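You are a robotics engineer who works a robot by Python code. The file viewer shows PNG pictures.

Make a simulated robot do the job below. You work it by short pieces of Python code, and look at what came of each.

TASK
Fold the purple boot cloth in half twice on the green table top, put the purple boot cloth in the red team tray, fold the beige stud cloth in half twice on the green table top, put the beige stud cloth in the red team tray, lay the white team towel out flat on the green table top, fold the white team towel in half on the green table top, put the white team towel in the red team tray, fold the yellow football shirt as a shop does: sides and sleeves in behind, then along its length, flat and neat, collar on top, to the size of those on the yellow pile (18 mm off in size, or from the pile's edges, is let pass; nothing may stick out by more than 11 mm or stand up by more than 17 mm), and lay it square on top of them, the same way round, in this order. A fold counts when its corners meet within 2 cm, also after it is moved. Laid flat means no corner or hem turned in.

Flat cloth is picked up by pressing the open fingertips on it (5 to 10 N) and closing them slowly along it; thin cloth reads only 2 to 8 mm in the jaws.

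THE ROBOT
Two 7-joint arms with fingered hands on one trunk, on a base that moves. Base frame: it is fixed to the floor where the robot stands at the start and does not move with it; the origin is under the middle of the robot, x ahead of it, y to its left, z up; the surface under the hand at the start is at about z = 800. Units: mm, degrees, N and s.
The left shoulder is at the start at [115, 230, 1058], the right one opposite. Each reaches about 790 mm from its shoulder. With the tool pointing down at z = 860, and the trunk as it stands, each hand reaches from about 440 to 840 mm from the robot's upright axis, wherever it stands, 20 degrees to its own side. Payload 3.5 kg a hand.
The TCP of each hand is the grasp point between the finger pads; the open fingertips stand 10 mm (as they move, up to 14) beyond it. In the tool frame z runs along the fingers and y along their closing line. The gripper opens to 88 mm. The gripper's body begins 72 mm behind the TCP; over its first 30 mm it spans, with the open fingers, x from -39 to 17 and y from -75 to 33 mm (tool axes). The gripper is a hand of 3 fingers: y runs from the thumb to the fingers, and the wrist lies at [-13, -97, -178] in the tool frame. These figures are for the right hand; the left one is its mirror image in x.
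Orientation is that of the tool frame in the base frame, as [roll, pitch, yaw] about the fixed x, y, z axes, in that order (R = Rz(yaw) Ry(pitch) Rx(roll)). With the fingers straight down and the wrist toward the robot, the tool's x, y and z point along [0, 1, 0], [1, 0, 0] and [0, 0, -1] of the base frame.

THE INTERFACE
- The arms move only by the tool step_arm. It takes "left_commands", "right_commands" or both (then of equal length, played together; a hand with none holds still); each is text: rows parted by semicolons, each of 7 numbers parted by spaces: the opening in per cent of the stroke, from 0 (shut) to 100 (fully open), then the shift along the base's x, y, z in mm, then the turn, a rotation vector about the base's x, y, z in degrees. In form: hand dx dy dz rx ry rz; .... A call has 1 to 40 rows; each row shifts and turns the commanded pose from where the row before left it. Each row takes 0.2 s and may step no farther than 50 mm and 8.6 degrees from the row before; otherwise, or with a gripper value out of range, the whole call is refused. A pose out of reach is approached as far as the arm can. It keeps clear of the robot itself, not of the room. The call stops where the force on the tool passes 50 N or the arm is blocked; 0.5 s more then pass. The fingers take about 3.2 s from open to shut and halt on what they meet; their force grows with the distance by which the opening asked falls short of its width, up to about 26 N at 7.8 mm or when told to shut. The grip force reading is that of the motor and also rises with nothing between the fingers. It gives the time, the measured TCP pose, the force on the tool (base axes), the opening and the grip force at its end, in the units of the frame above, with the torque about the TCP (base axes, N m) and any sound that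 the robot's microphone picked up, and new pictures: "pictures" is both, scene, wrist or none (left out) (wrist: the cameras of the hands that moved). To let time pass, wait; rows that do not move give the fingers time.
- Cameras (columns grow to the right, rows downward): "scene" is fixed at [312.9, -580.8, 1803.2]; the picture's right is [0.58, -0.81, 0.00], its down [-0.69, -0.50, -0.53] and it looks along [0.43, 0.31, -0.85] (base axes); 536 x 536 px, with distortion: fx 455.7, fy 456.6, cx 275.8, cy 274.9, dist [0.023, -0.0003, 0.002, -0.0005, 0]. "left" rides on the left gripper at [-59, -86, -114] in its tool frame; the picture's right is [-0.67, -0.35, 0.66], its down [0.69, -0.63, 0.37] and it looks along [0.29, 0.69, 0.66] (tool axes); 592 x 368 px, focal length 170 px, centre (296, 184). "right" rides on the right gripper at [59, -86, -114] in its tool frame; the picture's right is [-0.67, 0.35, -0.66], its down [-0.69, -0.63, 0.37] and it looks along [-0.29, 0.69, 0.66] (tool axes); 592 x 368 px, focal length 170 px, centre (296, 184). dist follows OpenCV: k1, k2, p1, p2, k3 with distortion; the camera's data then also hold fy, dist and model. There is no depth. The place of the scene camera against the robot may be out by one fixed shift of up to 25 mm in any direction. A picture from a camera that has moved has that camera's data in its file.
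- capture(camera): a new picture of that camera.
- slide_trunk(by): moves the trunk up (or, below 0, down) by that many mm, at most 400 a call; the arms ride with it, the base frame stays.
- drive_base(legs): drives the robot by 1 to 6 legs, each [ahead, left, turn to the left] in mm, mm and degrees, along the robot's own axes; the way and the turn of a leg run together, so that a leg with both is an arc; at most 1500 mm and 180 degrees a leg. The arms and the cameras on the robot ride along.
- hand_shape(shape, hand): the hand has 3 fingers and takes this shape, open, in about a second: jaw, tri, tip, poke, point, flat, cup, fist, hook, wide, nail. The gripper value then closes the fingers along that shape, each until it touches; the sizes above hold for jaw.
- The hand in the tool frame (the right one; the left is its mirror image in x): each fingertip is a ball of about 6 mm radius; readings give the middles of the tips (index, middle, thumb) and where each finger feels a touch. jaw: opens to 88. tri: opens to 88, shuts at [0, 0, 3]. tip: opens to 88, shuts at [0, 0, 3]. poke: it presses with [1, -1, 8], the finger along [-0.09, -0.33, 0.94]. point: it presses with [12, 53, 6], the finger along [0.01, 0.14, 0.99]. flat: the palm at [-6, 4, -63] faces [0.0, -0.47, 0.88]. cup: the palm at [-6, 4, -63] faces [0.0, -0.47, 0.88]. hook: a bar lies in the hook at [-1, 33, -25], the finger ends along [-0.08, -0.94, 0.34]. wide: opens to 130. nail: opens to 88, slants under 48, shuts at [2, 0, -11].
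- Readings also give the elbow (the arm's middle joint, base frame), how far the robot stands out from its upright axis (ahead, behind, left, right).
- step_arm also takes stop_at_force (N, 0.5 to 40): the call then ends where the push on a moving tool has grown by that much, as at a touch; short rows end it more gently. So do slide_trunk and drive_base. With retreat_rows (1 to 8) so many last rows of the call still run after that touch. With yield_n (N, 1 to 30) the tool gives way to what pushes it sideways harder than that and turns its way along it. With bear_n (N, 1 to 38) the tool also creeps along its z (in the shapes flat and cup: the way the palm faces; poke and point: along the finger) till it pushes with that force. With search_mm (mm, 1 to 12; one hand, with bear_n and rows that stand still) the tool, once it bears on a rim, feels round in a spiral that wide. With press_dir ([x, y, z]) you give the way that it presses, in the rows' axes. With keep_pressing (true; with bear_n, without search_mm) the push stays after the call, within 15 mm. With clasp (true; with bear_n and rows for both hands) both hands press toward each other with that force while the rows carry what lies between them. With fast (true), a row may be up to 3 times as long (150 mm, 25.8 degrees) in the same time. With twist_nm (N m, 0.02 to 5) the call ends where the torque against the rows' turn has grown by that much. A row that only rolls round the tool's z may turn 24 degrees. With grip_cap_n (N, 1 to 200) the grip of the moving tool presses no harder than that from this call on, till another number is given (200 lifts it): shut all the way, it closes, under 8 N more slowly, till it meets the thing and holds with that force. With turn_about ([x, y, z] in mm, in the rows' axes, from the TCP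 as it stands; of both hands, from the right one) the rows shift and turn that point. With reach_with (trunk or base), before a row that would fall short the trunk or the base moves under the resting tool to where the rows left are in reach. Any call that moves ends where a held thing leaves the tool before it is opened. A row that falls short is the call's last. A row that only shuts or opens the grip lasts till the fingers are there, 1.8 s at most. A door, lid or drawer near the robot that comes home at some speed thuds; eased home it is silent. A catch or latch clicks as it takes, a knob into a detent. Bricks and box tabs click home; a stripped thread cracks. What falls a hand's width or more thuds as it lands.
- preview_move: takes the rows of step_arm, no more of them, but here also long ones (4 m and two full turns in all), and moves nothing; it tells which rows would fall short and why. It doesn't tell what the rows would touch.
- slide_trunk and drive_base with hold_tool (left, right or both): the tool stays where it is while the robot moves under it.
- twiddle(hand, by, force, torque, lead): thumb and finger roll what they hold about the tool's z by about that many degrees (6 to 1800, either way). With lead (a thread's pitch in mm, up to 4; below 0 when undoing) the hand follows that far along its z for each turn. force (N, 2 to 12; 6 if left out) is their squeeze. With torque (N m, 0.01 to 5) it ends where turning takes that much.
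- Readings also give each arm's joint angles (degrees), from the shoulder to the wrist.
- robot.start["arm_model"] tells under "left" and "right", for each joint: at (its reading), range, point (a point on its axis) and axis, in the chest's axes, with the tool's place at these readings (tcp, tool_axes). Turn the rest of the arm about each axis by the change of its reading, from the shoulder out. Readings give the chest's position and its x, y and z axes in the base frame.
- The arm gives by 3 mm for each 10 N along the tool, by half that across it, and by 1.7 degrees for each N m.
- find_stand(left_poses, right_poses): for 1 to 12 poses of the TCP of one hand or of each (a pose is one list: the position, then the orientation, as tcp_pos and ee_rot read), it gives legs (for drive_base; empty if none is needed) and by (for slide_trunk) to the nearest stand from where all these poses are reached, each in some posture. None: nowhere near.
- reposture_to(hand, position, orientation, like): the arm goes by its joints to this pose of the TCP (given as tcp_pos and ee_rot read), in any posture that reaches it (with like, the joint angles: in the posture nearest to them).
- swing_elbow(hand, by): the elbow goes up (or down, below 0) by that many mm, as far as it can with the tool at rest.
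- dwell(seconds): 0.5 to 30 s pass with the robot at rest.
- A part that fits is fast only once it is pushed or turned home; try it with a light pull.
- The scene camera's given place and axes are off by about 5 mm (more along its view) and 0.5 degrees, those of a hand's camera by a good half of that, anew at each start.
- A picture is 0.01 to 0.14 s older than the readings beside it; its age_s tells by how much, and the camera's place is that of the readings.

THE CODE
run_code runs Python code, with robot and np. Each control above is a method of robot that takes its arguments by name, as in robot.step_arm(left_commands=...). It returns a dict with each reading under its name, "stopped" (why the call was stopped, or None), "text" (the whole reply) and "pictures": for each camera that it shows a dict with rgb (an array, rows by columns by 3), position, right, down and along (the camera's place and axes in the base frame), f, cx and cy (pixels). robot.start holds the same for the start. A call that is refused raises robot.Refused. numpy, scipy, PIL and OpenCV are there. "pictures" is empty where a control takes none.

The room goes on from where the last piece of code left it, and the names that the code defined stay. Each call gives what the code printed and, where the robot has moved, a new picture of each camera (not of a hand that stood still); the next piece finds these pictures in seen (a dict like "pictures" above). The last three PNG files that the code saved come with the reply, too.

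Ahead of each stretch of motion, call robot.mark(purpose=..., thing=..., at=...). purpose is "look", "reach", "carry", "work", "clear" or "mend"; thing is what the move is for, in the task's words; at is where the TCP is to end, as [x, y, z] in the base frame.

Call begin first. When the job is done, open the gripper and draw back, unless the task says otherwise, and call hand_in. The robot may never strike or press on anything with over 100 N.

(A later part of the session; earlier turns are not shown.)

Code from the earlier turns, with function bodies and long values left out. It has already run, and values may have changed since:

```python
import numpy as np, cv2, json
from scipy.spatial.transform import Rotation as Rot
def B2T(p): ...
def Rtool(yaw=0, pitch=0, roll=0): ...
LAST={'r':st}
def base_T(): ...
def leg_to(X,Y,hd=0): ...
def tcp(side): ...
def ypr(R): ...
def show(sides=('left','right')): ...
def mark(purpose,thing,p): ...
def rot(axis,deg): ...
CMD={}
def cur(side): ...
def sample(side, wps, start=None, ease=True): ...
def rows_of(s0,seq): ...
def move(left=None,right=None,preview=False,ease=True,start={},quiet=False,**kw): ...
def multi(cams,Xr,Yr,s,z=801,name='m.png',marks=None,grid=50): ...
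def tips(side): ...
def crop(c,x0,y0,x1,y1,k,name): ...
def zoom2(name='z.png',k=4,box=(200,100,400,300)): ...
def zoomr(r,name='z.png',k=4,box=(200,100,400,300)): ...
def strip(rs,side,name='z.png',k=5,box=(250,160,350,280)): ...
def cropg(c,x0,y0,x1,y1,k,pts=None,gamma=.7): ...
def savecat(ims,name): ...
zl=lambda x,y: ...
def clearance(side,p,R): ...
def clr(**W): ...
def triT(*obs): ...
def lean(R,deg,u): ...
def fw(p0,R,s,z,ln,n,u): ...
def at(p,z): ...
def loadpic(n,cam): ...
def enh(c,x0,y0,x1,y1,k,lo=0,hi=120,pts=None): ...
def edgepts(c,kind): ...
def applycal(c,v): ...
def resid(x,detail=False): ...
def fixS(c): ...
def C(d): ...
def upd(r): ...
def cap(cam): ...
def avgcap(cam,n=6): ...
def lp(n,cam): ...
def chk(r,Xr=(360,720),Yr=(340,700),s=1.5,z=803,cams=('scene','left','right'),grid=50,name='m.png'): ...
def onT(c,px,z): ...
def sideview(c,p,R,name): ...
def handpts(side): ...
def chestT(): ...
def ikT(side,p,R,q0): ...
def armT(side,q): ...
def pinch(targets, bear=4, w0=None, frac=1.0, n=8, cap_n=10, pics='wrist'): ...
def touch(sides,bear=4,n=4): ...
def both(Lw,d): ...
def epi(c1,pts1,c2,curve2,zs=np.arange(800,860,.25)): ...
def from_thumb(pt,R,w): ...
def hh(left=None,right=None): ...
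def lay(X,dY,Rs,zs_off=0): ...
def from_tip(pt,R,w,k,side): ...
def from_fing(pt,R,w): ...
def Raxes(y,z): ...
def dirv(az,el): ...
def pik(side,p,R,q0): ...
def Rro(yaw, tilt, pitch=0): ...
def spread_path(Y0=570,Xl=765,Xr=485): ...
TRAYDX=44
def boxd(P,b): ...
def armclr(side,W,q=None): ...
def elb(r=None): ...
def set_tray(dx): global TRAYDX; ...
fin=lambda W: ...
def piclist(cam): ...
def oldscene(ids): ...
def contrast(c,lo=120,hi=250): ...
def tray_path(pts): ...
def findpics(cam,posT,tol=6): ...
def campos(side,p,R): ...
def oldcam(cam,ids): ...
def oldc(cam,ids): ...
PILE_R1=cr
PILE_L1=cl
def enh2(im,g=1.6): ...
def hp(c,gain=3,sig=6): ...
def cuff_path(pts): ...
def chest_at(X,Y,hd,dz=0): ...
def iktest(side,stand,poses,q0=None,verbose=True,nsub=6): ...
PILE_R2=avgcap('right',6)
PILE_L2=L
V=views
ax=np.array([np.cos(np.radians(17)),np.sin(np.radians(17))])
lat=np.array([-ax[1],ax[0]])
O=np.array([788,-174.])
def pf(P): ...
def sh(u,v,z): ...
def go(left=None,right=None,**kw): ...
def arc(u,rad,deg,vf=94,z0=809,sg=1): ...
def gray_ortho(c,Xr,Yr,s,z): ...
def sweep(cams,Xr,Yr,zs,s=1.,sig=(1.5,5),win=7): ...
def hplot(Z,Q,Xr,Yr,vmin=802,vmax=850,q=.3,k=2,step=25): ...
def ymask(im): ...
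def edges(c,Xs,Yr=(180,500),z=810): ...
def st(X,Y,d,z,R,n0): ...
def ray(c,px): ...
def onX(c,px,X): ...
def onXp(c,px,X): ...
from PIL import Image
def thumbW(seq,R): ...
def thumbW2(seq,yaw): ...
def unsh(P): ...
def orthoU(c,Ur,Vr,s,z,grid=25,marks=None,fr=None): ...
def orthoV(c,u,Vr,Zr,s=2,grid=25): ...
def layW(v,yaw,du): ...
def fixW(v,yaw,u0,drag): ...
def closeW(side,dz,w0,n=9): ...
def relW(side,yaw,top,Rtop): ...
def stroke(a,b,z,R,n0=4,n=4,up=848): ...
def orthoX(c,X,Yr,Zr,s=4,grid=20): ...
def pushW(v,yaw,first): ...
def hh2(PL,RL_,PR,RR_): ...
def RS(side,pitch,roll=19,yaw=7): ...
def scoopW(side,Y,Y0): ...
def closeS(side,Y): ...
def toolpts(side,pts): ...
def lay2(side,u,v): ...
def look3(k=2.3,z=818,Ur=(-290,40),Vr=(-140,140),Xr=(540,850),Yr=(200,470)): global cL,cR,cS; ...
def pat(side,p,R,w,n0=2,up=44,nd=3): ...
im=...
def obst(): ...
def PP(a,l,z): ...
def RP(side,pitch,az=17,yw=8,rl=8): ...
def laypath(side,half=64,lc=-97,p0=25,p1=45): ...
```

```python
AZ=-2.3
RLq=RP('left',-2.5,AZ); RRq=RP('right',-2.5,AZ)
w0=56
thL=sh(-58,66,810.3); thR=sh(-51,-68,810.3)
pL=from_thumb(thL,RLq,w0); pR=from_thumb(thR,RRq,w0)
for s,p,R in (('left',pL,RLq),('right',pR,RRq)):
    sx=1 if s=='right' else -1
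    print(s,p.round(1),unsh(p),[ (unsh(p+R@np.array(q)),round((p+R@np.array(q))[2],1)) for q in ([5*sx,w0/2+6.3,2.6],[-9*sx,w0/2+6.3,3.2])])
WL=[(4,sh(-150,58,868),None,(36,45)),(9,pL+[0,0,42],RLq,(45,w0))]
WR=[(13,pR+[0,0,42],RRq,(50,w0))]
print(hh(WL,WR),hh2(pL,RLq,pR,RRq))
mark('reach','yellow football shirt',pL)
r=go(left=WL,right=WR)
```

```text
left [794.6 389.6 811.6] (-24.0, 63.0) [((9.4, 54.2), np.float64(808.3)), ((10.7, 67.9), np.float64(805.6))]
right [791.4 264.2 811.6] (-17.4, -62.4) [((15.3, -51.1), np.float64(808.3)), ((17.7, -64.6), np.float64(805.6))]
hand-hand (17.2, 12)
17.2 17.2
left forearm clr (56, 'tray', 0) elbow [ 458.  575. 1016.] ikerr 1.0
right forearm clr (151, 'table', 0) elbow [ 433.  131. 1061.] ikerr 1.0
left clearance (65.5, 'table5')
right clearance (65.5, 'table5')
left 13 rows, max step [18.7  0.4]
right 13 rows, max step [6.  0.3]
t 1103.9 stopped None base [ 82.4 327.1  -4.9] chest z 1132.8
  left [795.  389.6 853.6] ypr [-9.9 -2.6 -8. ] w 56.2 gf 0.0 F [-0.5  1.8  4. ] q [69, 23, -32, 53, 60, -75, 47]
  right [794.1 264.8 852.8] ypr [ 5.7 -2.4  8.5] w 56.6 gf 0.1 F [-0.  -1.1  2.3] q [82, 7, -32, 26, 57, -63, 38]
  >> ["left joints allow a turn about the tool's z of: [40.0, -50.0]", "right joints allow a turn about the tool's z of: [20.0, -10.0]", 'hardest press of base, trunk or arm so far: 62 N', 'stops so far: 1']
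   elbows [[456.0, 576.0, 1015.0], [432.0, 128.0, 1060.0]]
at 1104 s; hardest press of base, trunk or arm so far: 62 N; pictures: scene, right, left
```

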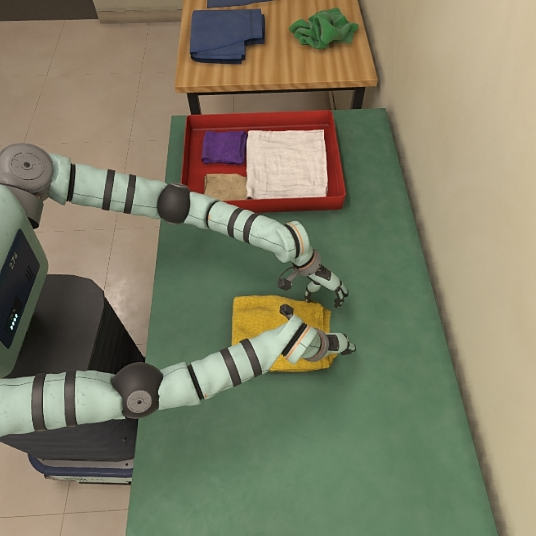

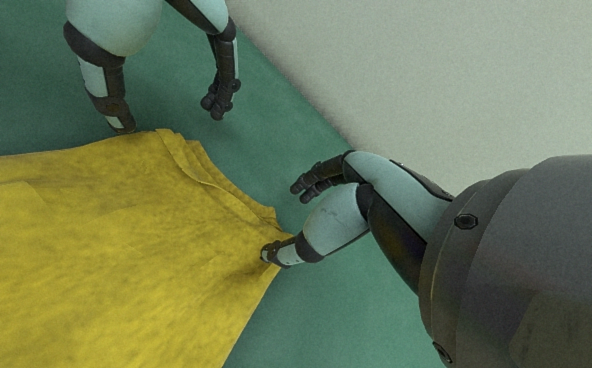

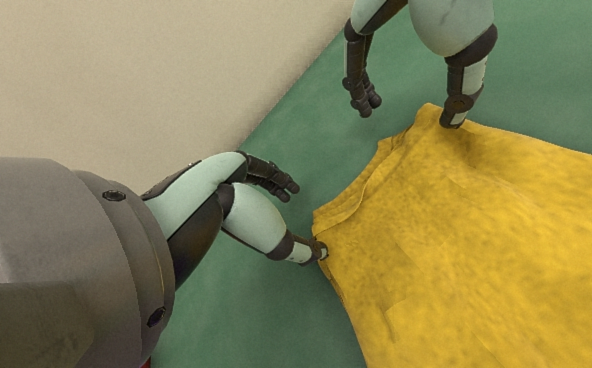

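```python
cS=avgcap('scene',6); cL=avgcap('left',6); cR=avgcap('right',6)
mk=[(-58,66),(-51,-68),(9.4,54.2),(10.7,67.9),(15.3,-51.1),(17.7,-64.6)]
savecat([orthoU(c,(-120,50),(-120,120),4,810,marks=mk) for c in (cL,cR)],'b2.png')
Z,Q=sweep([cL,cR],(640,850),(200,470),np.arange(802,850,1.5),s=2,sig=(1.2,5),win=9)
savecat([hplot(Z,Q,(640,850),(200,470),802,845,k=3,step=20),orthoU(cS,(-120,50),(-120,120),4,810,marks=mk)],'c2.png')
print(armclr('right',[(6,pR,RRq,w0)]),armclr('left',[(6,pL,RLq,w0)]))
r=move(left=[(6,pL,RLq,w0)],right=[(6,pR,RRq,w0)],preview=True)
```

```text
((141, 'table', 5), array([ 431.,  156., 1064.]), array([ 84.,   2., -36.,  11.,  61., -50.,  27.]), 4.2) ((140, 'table', 5), array([ 454.,  566., 1004.]), array([ 68.,  20., -33.,  45.,  58., -66.,  42.]), 0.4)
left 6 rows, max step [10.1  0.1]
right 6 rows, max step [9.9 0. ]
every row is in reach
left fingertips at the last pose, as now bent (base frame): [[810.0, -411.0, 808.0], [823.0, -406.0, 806.0], [783.0, -350.0, 810.0]]
right fingertips at the last pose, as now bent (base frame): [[725.0, -473.0, 808.0], [714.0, -484.0, 807.0], [674.0, -429.0, 811.0]]
at 1104 s; hardest press of base, trunk or arm so far: 62 N; pictures: scene, b2.png, c2.png
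```

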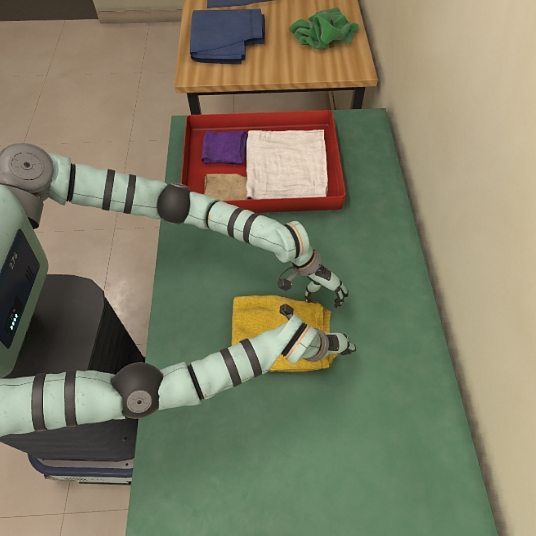

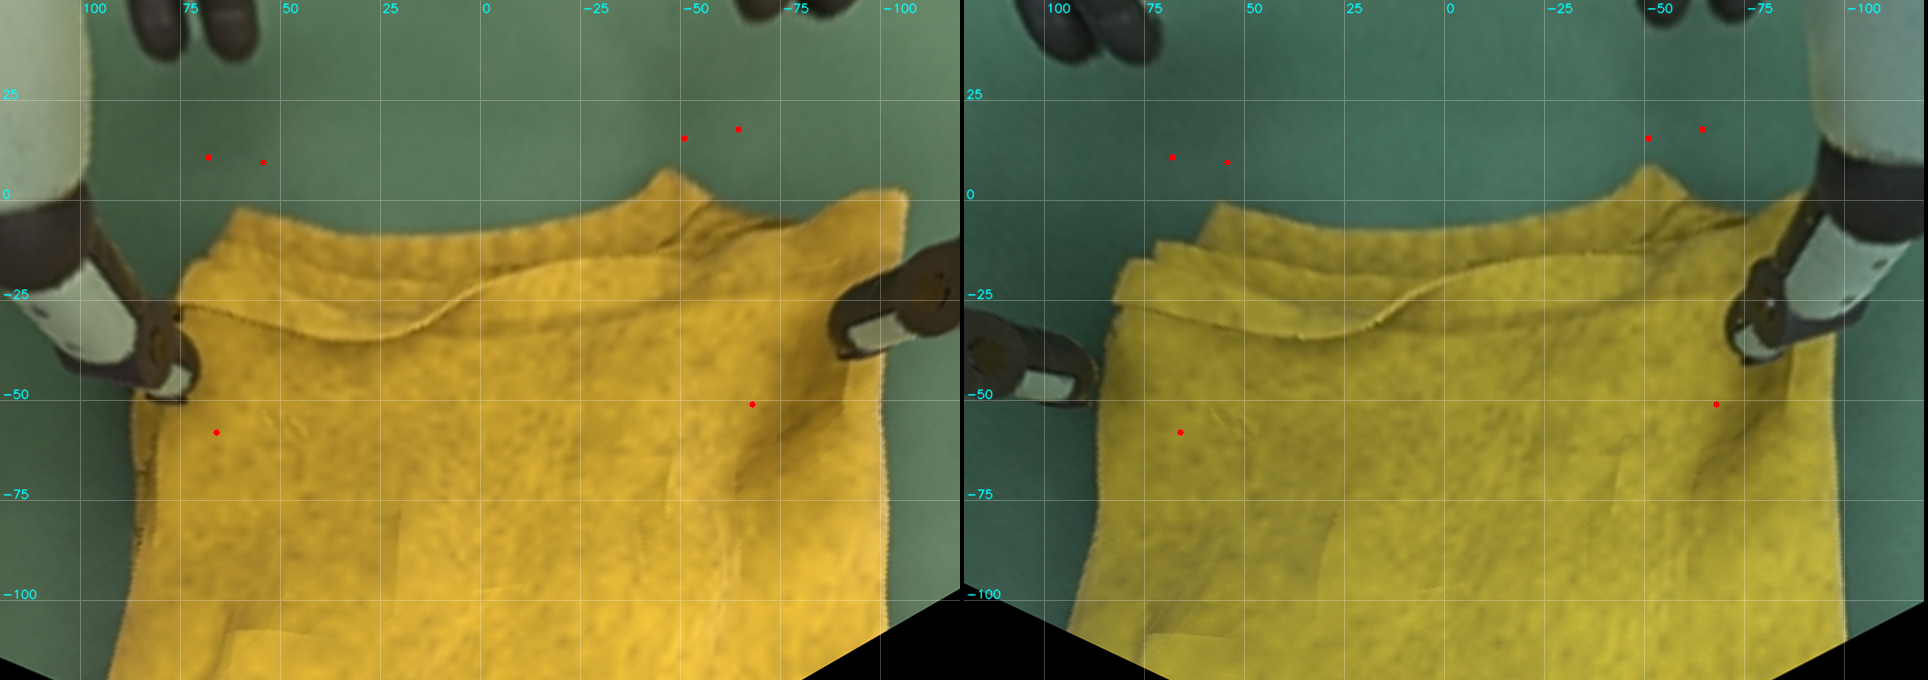

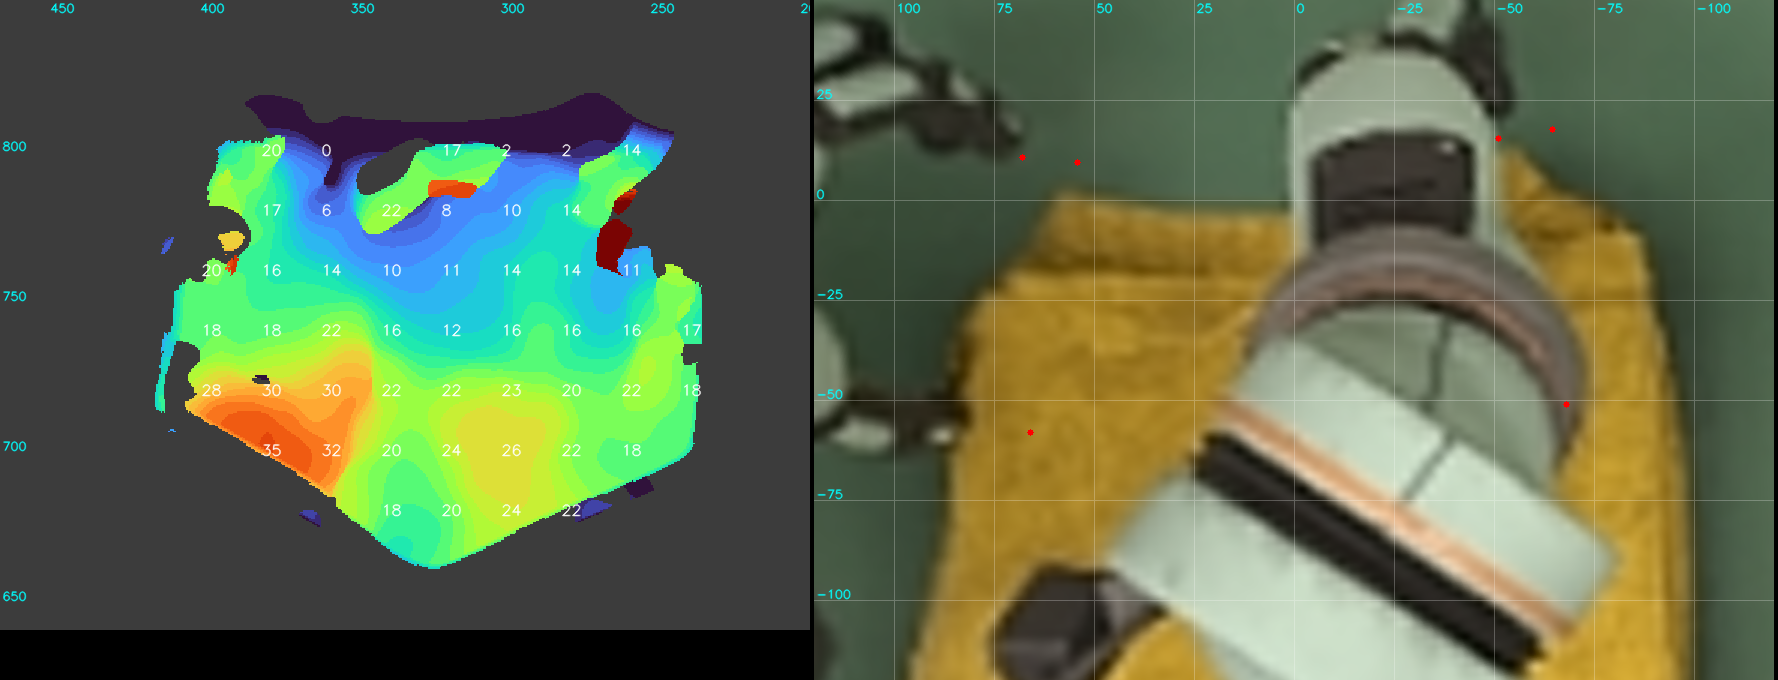

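```python
w0=58
thL=sh(-58,65,810.0); thR=sh(-50.5,-68,810.0)
pL=from_thumb(thL,RLq,w0); pR=from_thumb(thR,RRq,w0)
mark('reach','yellow football shirt',pL)
r=upd(robot.slide_trunk(by=-22)); CMD.clear(); show()
r=go(left=[(5,pL,RLq,w0),(3,None,None,w0)],right=[(5,pR,RRq,w0),(3,None,None,w0)])
for s in ('left','right'): print(s,[(unsh(t),round(t[2],1)) for t in tips(s)],{k:v for k,v in r.items() if k.startswith(s) and ('touch' in k or 'mean' in k)})
```

```text
t 1104.9 stopped None base [ 82.4 327.1  -4.9] chest z 1109.0
  left [793.5 389.4 833.3] ypr [-9.9 -2.6 -8. ] w 56.2 gf 0.0 F [1.1 0.7 0. ] q [66, 18, -17, 58, 52, -83, 45]
  right [792.7 264.7 832.8] ypr [ 5.8 -2.2  8.5] w 56.6 gf 0.1 F [ 0.6 -0.6  1.7] q [77, 3, -11, 37, 39, -73, 38]
left forearm clr (112, 'table', 3) elbow [453. 558. 962.] ikerr 0.3
right forearm clr (140, 'table', 7) elbow [ 432.  137. 1008.] ikerr 0.7
left clearance (23.2, 'table5')
right clearance (23.2, 'table5')
left 8 rows, max step [6.6 0.1]
right 8 rows, max step [6.4 0.1]
t 1106.6 stopped None base [ 82.4 327.1  -4.9] chest z 1109.2
  left [796.2 388.5 814.5] ypr [-10.4  -3.   -8.6] w 58.1 gf 0.0 F [ 1.   0.2 10.6] q [66, 17, -18, 53, 51, -78, 42]
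  right [792.9 263.6 813.7] ypr [ 5.9 -2.9  8.1] w 58.9 gf 0.0 F [ 2.  -0.2  9.6] q [79, 3, -12, 30, 39, -68, 35]
  >> ["left joints allow a turn about the tool's z of: [40.0, -50.0]", "right joints allow a turn about the tool's z of: [20.0, -20.0]", 'hardest press of base, trunk or arm so far: 62 N', 'stops so far: 1']
   elbows [[453.0, 557.0, 964.0], [432.0, 135.0, 1009.0]]
left [((12.0, 52.7), np.float64(810.1)), ((12.3, 66.7), np.float64(808.0)), ((-58.4, 65.3), np.float64(813.5))] {'left_mean force': [0.84, -0.73, 10.3]}
right [((16.9, -50.5), np.float64(808.7)), ((20.0, -66.3), np.float64(808.0)), ((-50.5, -69.1), np.float64(811.9))] {'right_mean force': [0.43, -1.64, 9.86]}
at 1107 s; hardest press of base, trunk or arm so far: 62 N; pictures: scene, right, left
```

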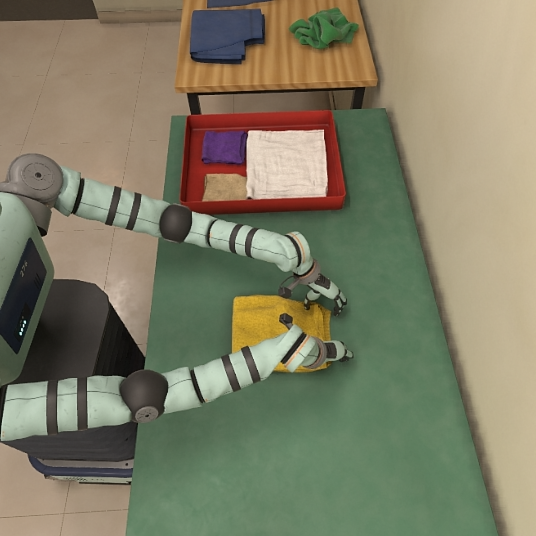

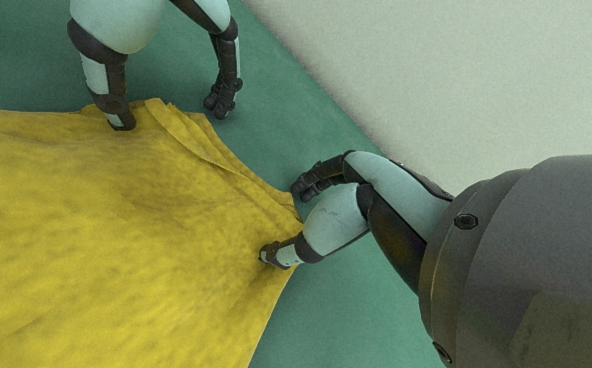

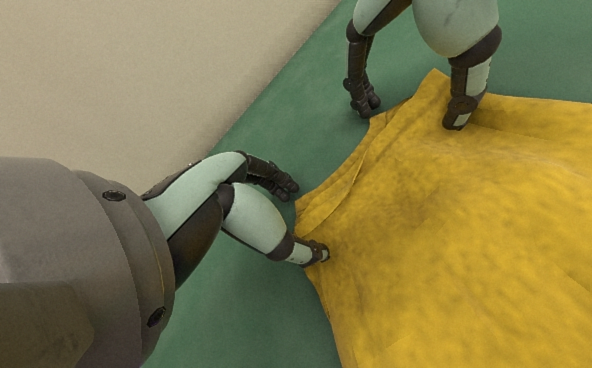

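```python
mark('reach','yellow football shirt',from_thumb(thL,RLq,6))
dz=np.array([0,0,-1.2])
WL=[(11,from_thumb(thL+dz,RLq,7),RLq,(w0,0)),(4,None,None,0)]
WR=[(11,from_thumb(thR+dz,RRq,7),RRq,(w0,0)),(4,None,None,0)]
r=go(left=WL,right=WR,ease=False,grip_cap_n=16)
for s in ('left','right'): print(s,[(unsh(t),round(t[2],1)) for t in tips(s)],{k:v for k,v in r.items() if k.startswith(s) and ('touch' in k or 'mean' in k)})
```

```text
left forearm clr (90, 'table', 14) elbow [437. 573. 939.] ikerr 0.7
right forearm clr (116, 'table', 9) elbow [413. 120. 966.] ikerr 0.8
left clearance (23.1, 'table5')
right clearance (23.1, 'table5')
left 15 rows, max step [2.4 0.1]
right 15 rows, max step [2.3 0. ]
t 1109.7 stopped None base [ 82.3 327.1  -4.9] chest z 1109.2
  left [771.9 392.1 813.8] ypr [-10.6  -1.8  -8.6] w 11.3 gf 15.8 F [ 2.4 -0.6 12.9] q [60, 18, -18, 65, 51, -83, 46]
  right [766.7 262.  813.2] ypr [ 5.4 -2.   8.5] w 13.7 gf 15.9 F [ 3.3 -0.6 13.1] q [68, 3, -12, 50, 38, -78, 42]
  >> ["left joints allow a turn about the tool's z of: [60.0, -70.0]", "right joints allow a turn about the tool's z of: [40.0, -40.0]", 'hardest press of base, trunk or arm so far: 62 N', 'stops so far: 1']
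   elbows [[436.0, 575.0, 938.0], [409.0, 118.0, 959.0]]
left [((-36.9, 58.2), np.float64(811.5)), ((-33.2, 71.5), np.float64(810.0)), ((-52.2, 61.9), np.float64(814.3))] {'left_mean force': [0.74, -2.29, 12.48]}
right [((-32.7, -59.5), np.float64(811.6)), ((-28.3, -72.7), np.float64(808.3)), ((-45.8, -64.2), np.float64(813.5))] {'right_mean force': [1.61, -3.25, 12.52]}
at 1110 s; hardest press of base, trunk or arm so far: 62 N; pictures: scene, right, left
```

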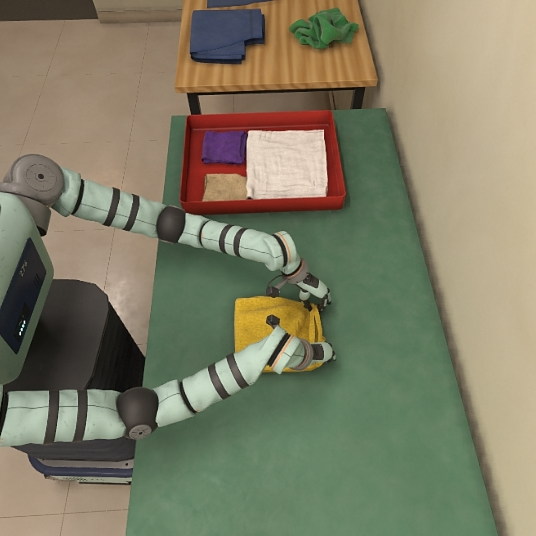

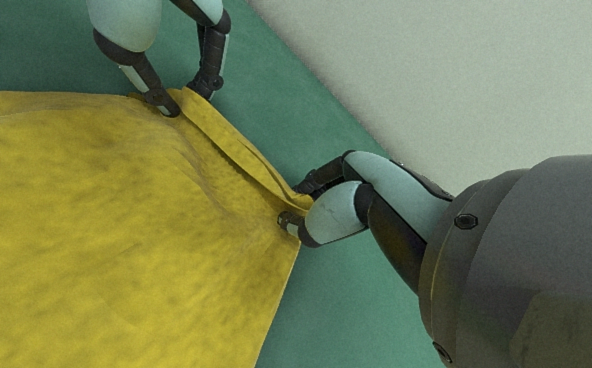

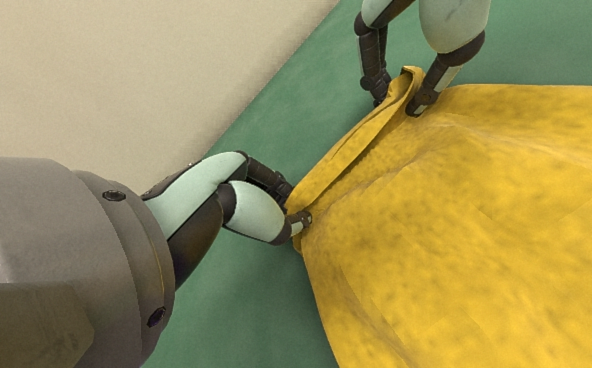

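```python
V['pinchA']={'left':tcp('left'),'right':tcp('right')}
pl,Rl=tcp('left'); pr,Rr=tcp('right')
d=np.array([np.cos(np.radians(AZ)),np.sin(np.radians(AZ)),0])
mark('carry','yellow football shirt',PP(-195,-33,880))
r=go(left=[(7,pl-6*d+[0,0,48],RP('left',0,AZ),0)],right=[(7,pr-6*d+[0,0,48],RP('right',0,AZ),0)])
```

```text
left forearm clr (90, 'table', 0) elbow [439. 579. 945.] ikerr 0.2
right forearm clr (110, 'table', 6) elbow [409. 116. 960.] ikerr 0.2
left clearance (29.0, 'table5')
right clearance (28.3, 'table5')
left 7 rows, max step [10.3  0.3]
right 7 rows, max step [10.3  0.3]
t 1112.4 stopped None base [ 82.3 327.1  -4.9] chest z 1108.8
  left [765.4 393.3 854.8] ypr [-10.1  -0.3  -7.7] w 7.8 gf 16.6 F [1.  0.5 0.4] q [60, 19, -16, 74, 53, -92, 52]
  right [761.2 261.7 856.5] ypr [ 5.4 -0.4  8.2] w 8.2 gf 15.5 F [0.2 0.2 0.6] q [68, 8, -18, 61, 46, -87, 51]
  >> ["left joints allow a turn about the tool's z of: [70.0, -80.0]", "right joints allow a turn about the tool's z of: [60.0, -50.0]", 'hardest press of base, trunk or arm so far: 62 N', 'stops so far: 1']
   elbows [[437.0, 581.0, 939.0], [414.0, 96.0, 962.0]]
at 1113 s; hardest press of base, trunk or arm so far: 62 N; pictures: scene, right, left
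```

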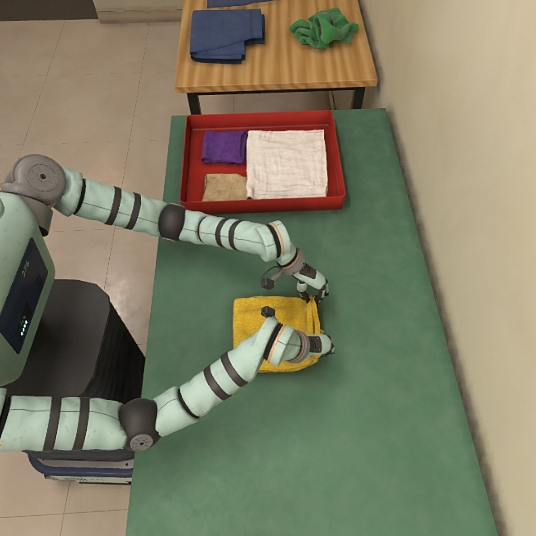

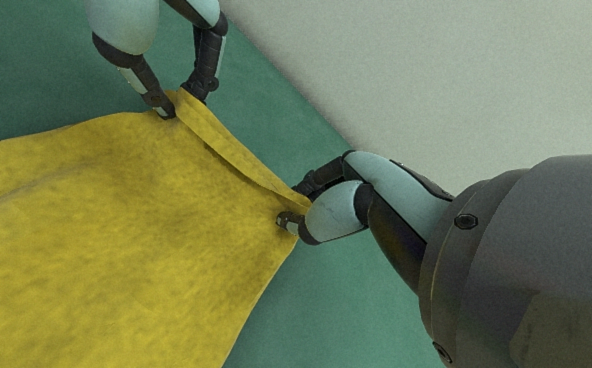

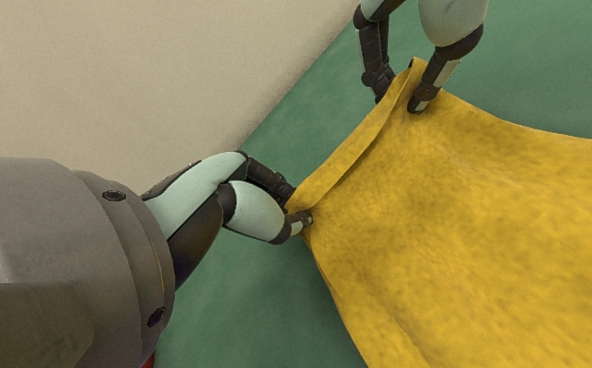

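```python
cS=avgcap('scene',6); cL=avgcap('left',4); cR=avgcap('right',4)
savecat([cropg(cL,240,30,480,290,4),cropg(cR,110,30,350,290,4)],'b2.png')
savecat([cropg(cS,220,260,360,390,8)],'c2.png')
```

```text
at 1114 s; hardest press of base, trunk or arm so far: 62 N; pictures: b2.png, c2.png
```

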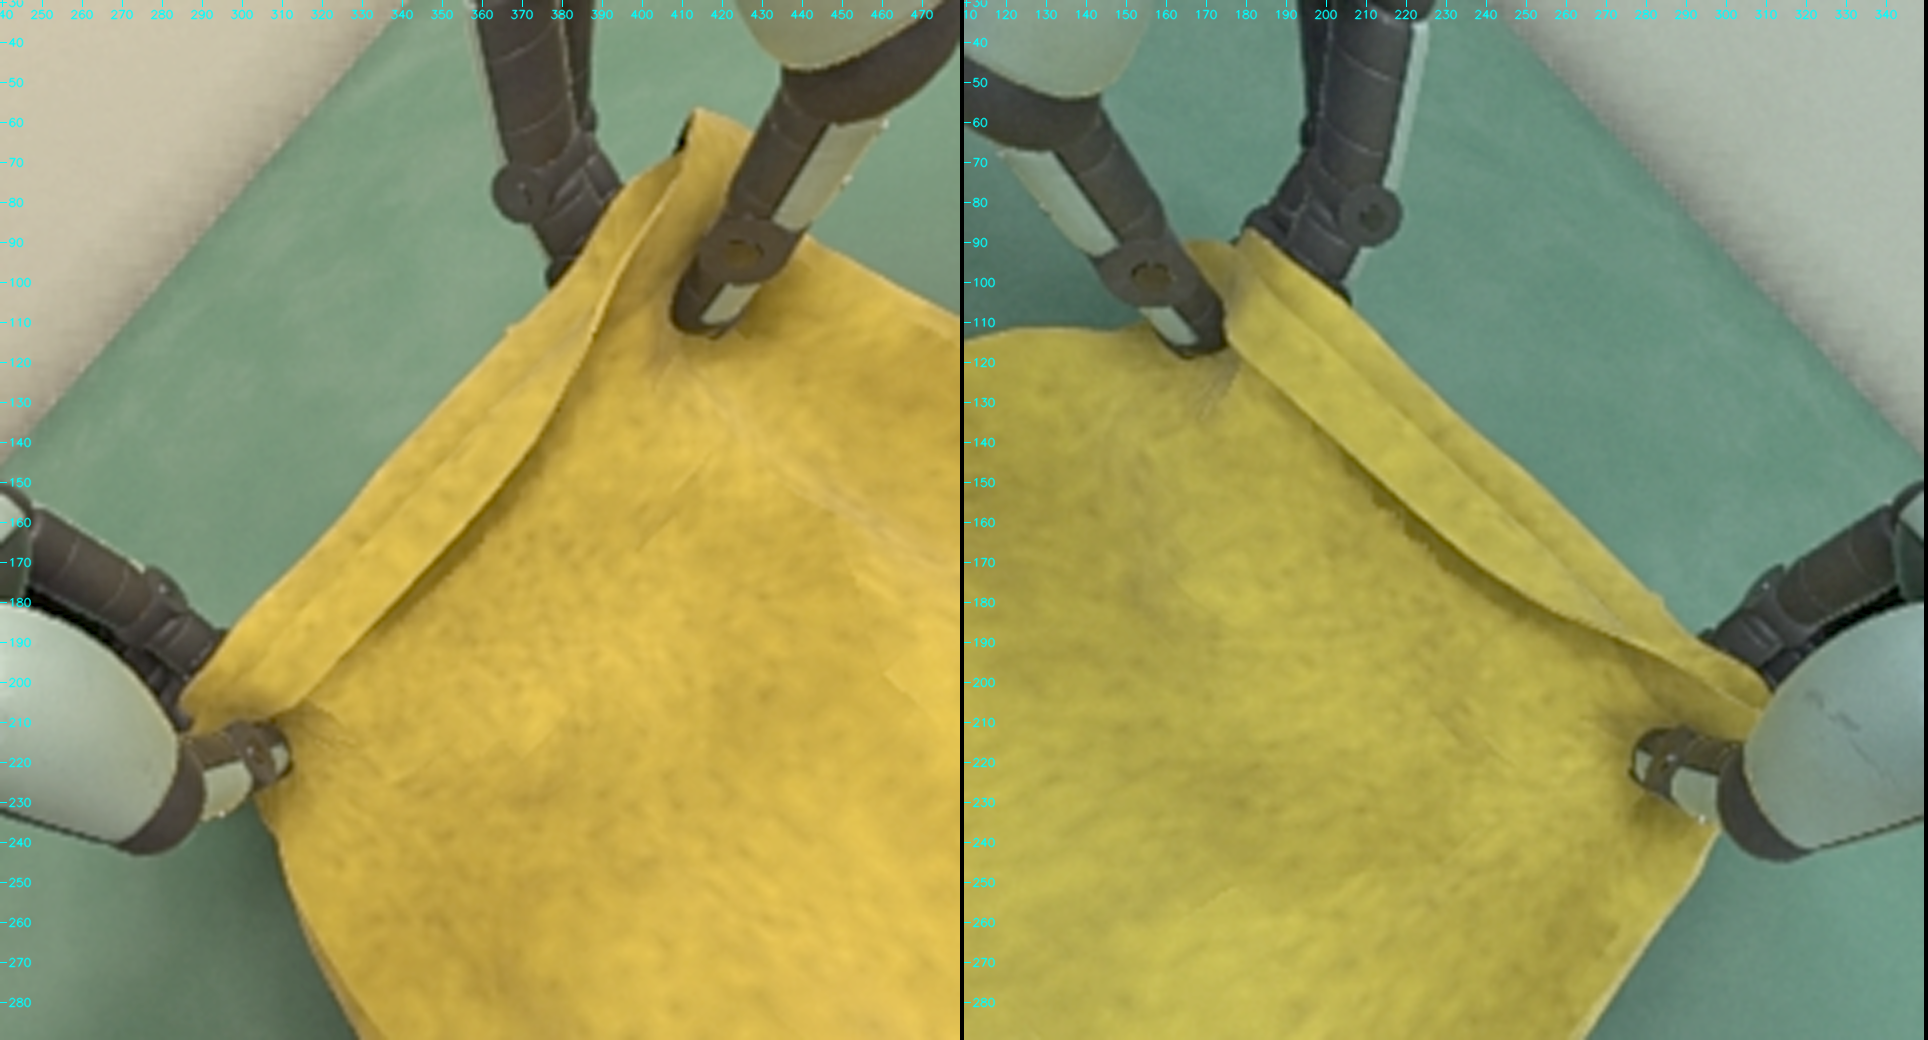

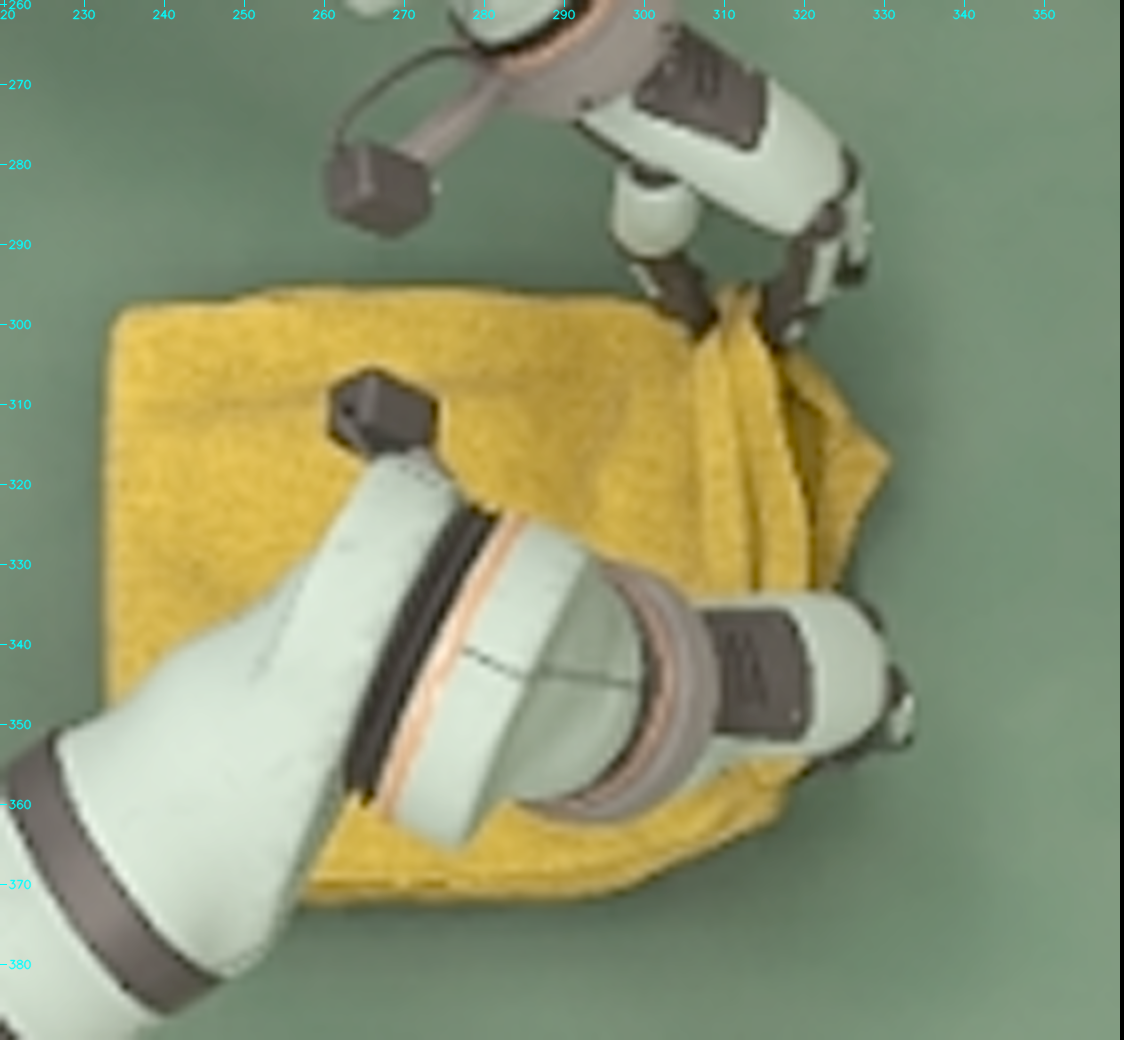

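```python
for z in (803,815,830,845): print(z,[unsh(onT(cS,p,z)) for p in ((330.3,317),(325,307),(319,302),(317,361),(298,370))])
print([ (unsh(t),round(t[2],1)) for t in tips('left')],[ (unsh(t),round(t[2],1)) for t in tips('right')])
cS=avgcap('scene',16)
im=cropg(cS,290,280,345,375,12,gamma=1.0)
savecat([im],'c2.png')
print({k:v for k,v in LAST['r'].items() if 'touch' in k or 'feel' in k})
```

```text
803 [(1.1, 45.3), (-11.3, 72.7), (-26.0, 86.5), (-34.1, -69.8), (-78.6, -92.8)]
815 [(-0.3, 39.4), (-12.5, 66.4), (-27.1, 80.0), (-35.1, -74.4), (-79.1, -97.2)]
830 [(-2.2, 31.9), (-14.1, 58.6), (-28.5, 72.0), (-36.4, -80.1), (-79.6, -102.6)]
845 [(-3.9, 24.5), (-15.7, 50.7), (-29.9, 64.0), (-37.6, -85.9), (-80.2, -108.0)]
[((-45.6, 58.0), np.float64(852.2)), ((-44.1, 71.6), np.float64(851.3)), ((-58.7, 62.6), np.float64(855.1))] [((-37.8, -60.5), np.float64(854.4)), ((-36.4, -74.6), np.float64(852.2)), ((-51.8, -66.4), np.float64(855.7))]
{'left_touch': [[-7.2, 8.4, 8.6], None, None], 'right_touch': [None, None, [3.1, -30.8, 9.6]]}
at 1114 s; hardest press of base, trunk or arm so far: 62 N; pictures: c2.png
```

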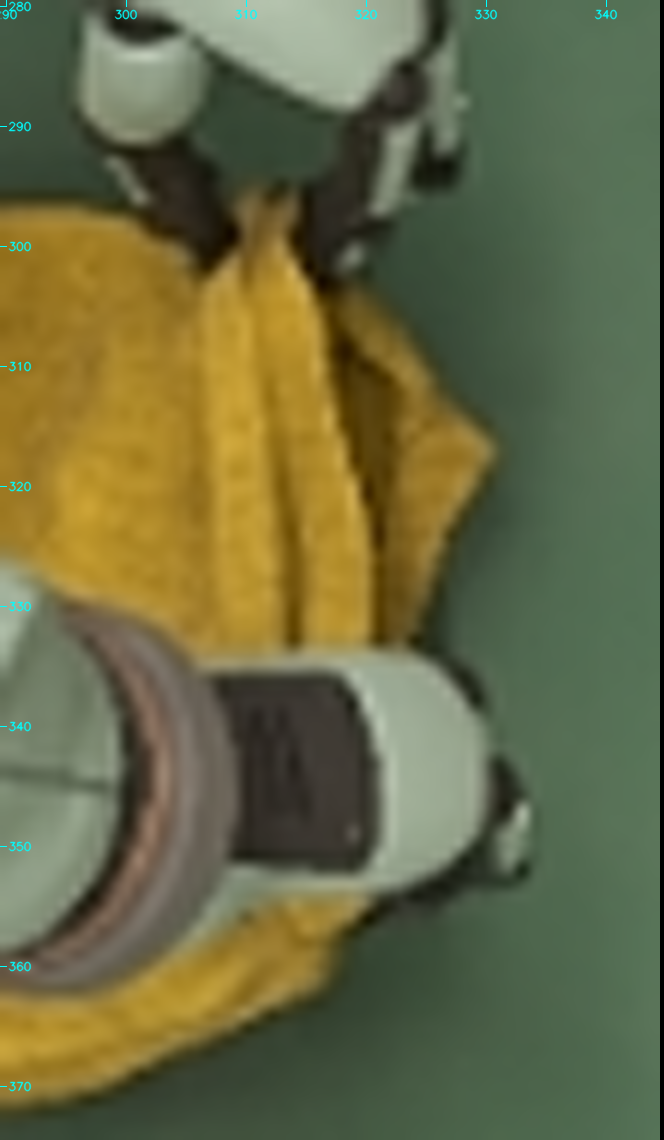

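```python
cL=avgcap('left',10); cR=avgcap('right',10)
P,res=triT((cL,(366.5,111.5)),(cR,(284,179.5))); print(P,unsh(P),res)
savecat([cropg(cL,345,50,435,140,10),cropg(cR,250,150,330,230,11)],'b2.png')
```

```text
[786.8, 284.4, 859.7] (-23.6, -42.6) [[-0.0, -0.0], [-0.0, 0.0]]
at 1114 s; hardest press of base, trunk or arm so far: 62 N; pictures: b2.png
```

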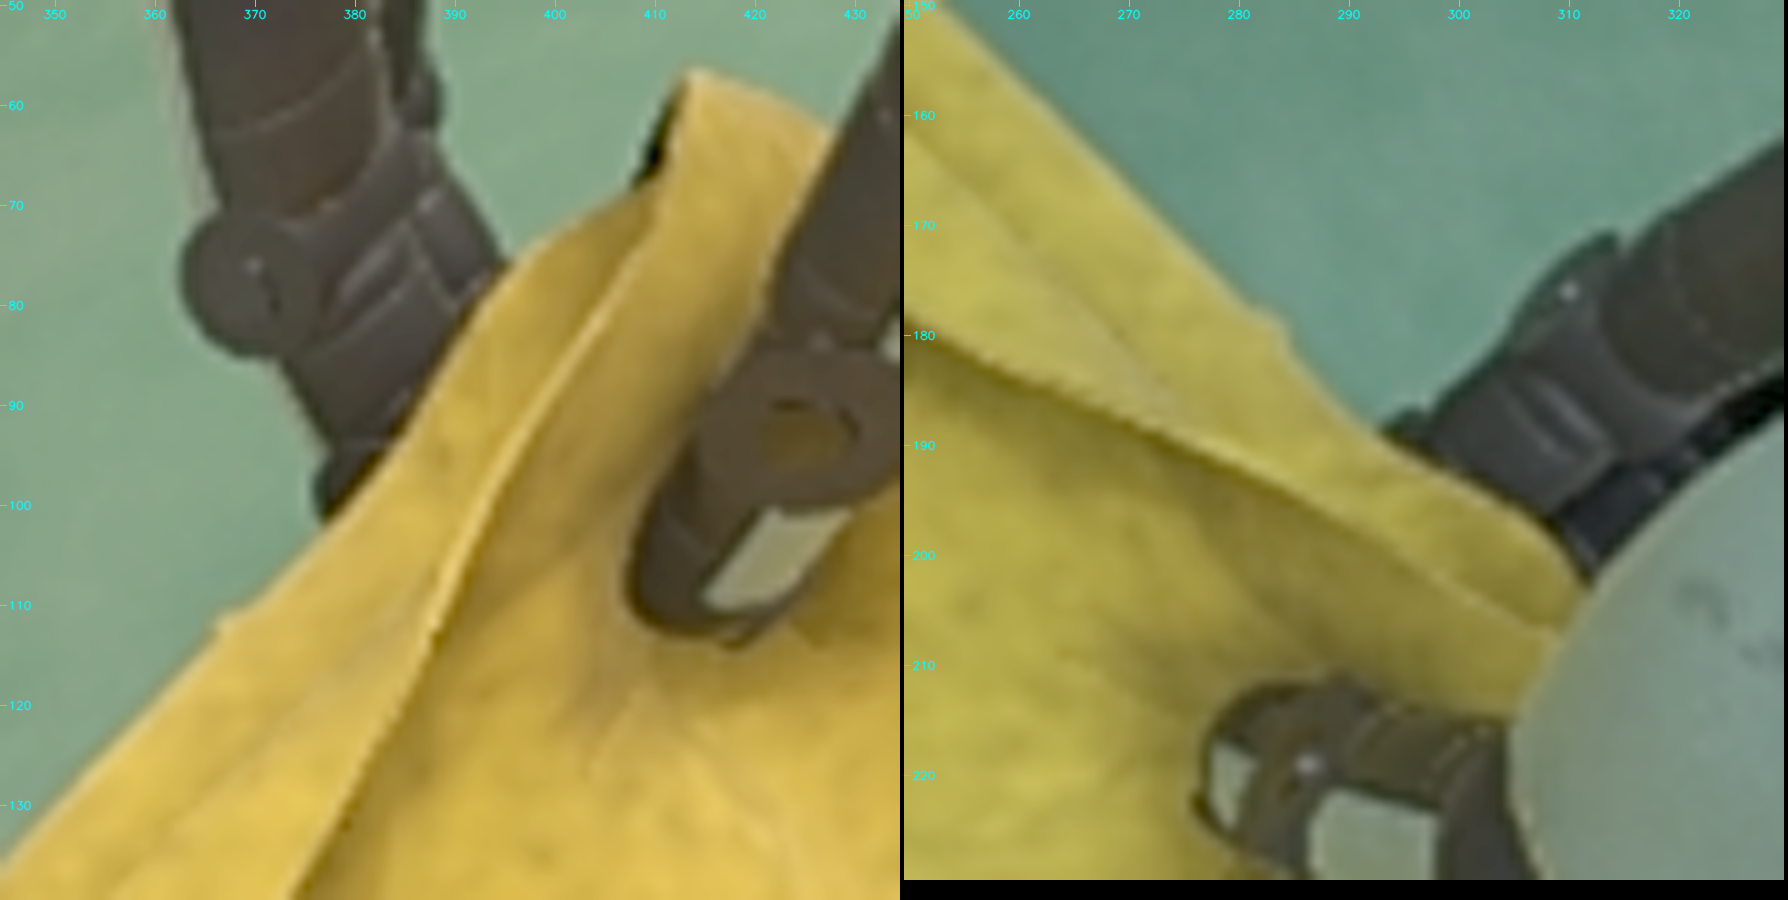

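```python
plA,RlA=V['pinchA']['left']; prA,RrA=V['pinchA']['right']
mark('mend','yellow football shirt',sh(-35,56,850))
RL1=RP('left',0,AZ); 
th=sh(-56,63,817)
RLq2=RP('left',-4,AZ,yw=12,rl=4)
w1=62
thL2=sh(-66,61,810.3); pL2=from_thumb(thL2,RLq2,w1)
WL=[(6,from_thumb(th,RL1,8),RL1,0),(2,from_thumb(th,RL1,14),RL1,(8,16)),(8,from_thumb(th+[0,0,1],RL1,58),RL1,(16,58)),(5,pL2+[0,0,32],RLq2,w1)]
WR=[(6,prA+[0,0,3],RP('right',-1,AZ),0),(15,None,None,0)]
print(hh(WL,WR),hh2(pL2,RLq2,prA+[0,0,3],RP('right',-1,AZ)))
RLq3=RP('left',-11,AZ,yw=12,rl=4)
print(hh2(from_thumb(thL2,RLq3,8),RLq3,prA+[0,0,3],RP('right',-1,AZ)))
print(armclr('left',WL+[(5,pL2,RLq2,w1),(10,from_thumb(thL2,RLq3,8),RLq3,0)]))
for R_,w_ in ((RLq2,w1),(RLq3,8)):
    p=from_thumb(thL2,R_,w_); print([ (unsh(p+R_@np.array(q)),round((p+R_@np.array(q))[2],1)) for q in ([-5,w_/2+6.3,2.6],[9,w_/2+6.3,3.2])])
```

```text
hand-hand (19.1, 18)
19.1 14.1
17.3
((84, 'table', 4), array([453., 556., 960.]), array([ 66.,  16., -17.,  56.,  57., -91.,  43.]), 0.2)
[((6.2, 43.4), np.float64(805.8)), ((8.5, 57.2), np.float64(804.1))]
[((-47.1, 52.6), np.float64(807.2)), ((-45.1, 66.3), np.float64(805.1))]
at 1114 s; hardest press of base, trunk or arm so far: 62 N; pictures: none, as the robot has not moved
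```

```python
RLq2=RP('left',-4,AZ,yw=15,rl=1); RLq3=RP('left',-11,AZ,yw=15,rl=1)
thL2=sh(-66,64,811.3); pL2=from_thumb(thL2,RLq2,w1)
PRd=prA+[0,0,3]; RRd=RP('right',-1,AZ)
print(hh2(pL2,RLq2,PRd,RRd),hh2(from_thumb(thL2,RLq3,8),RLq3,PRd,RRd))
for R_,w_ in ((RLq2,w1),(RLq3,8)):
    p=from_thumb(thL2,R_,w_); print([ (unsh(p+R_@np.array(q)),round((p+R_@np.array(q))[2],1)) for q in ([-5,w_/2+6.3,2.6],[9,w_/2+6.3,3.2])])
WL=[(6,from_thumb(th,RL1,8),RL1,0),(2,from_thumb(th,RL1,14),RL1,(8,16)),(8,from_thumb(th+[0,0,1],RL1,58),RL1,(16,58)),(5,pL2+[0,0,32],RLq2,w1)]
WR=[(6,PRd,RRd,0),(15,None,None,0)]
if hh(WL,WR)>4: r=go(left=WL,right=WR)
```

```text
13.3 18.2
[((5.2, 42.7), np.float64(806.7)), ((8.2, 56.3), np.float64(805.6))]
[((-47.6, 54.6), np.float64(808.1)), ((-44.7, 68.3), np.float64(806.6))]
hand-hand (18.3, 18)
left forearm clr (84, 'table', 4) elbow [461. 554. 975.] ikerr 0.2
right forearm clr (111, 'table', 3) elbow [414. 102. 961.] ikerr 0.4
left clearance (33.2, 'table5')
right clearance (29.1, 'table5')
left 21 rows, max step [8.6 2. ]
right 21 rows, max step [9.8 0.1]
t 1118.8 stopped None base [ 82.4 327.1  -4.9] chest z 1108.4
  left [787.9 383.  844.1] ypr [-17.3  -3.9  -2.2] w 62.8 gf 0.1 F [ 0.2 -0.   1.6] q [68, 17, -18, 58, 54, -88, 39]
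  right [766.7 262.1 817.7] ypr [ 5.8 -1.   8.1] w 7.4 gf 15.7 F [0.6 0.1 5.6] q [69, 9, -24, 54, 46, -77, 48]
  >> ["left joints allow a turn about the tool's z of: [40.0, -60.0]", "right joints allow a turn about the tool's z of: [40.0, -40.0]", 'hardest press of base, trunk or arm so far: 62 N', 'stops so far: 1']
   elbows [[458.0, 555.0, 973.0], [415.0, 94.0, 964.0]]
at 1119 s; hardest press of base, trunk or arm so far: 62 N; pictures: scene, right, left
```

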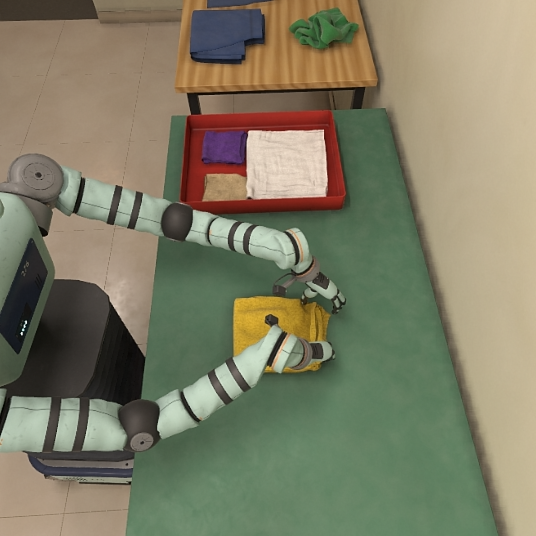

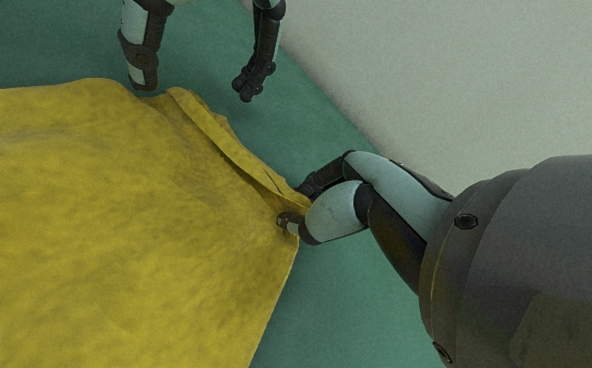

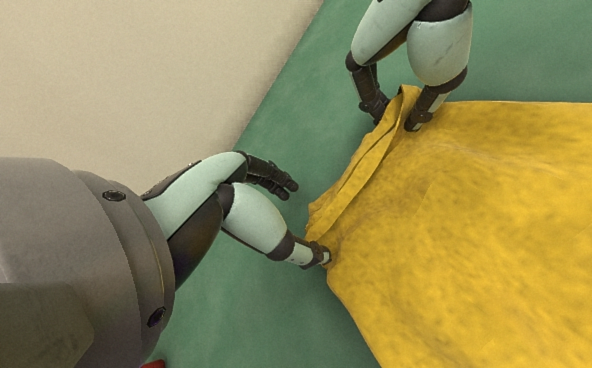

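```python
cS=avgcap('scene',8); cL=avgcap('left',6); cR=avgcap('right',6)
mk=[(-66,64),(5.2,42.7),(8.2,56.3)]
savecat([orthoU(c,(-120,50),(-100,120),4,805,marks=mk) for c in (cL,cR)],'b2.png')
savecat([orthoU(cS,(-120,50),(-100,120),4,805,marks=mk),cropg(cR,140,65,260,185,7)],'c2.png')
```

```text
at 1119 s; hardest press of base, trunk or arm so far: 62 N; pictures: b2.png, c2.png
```

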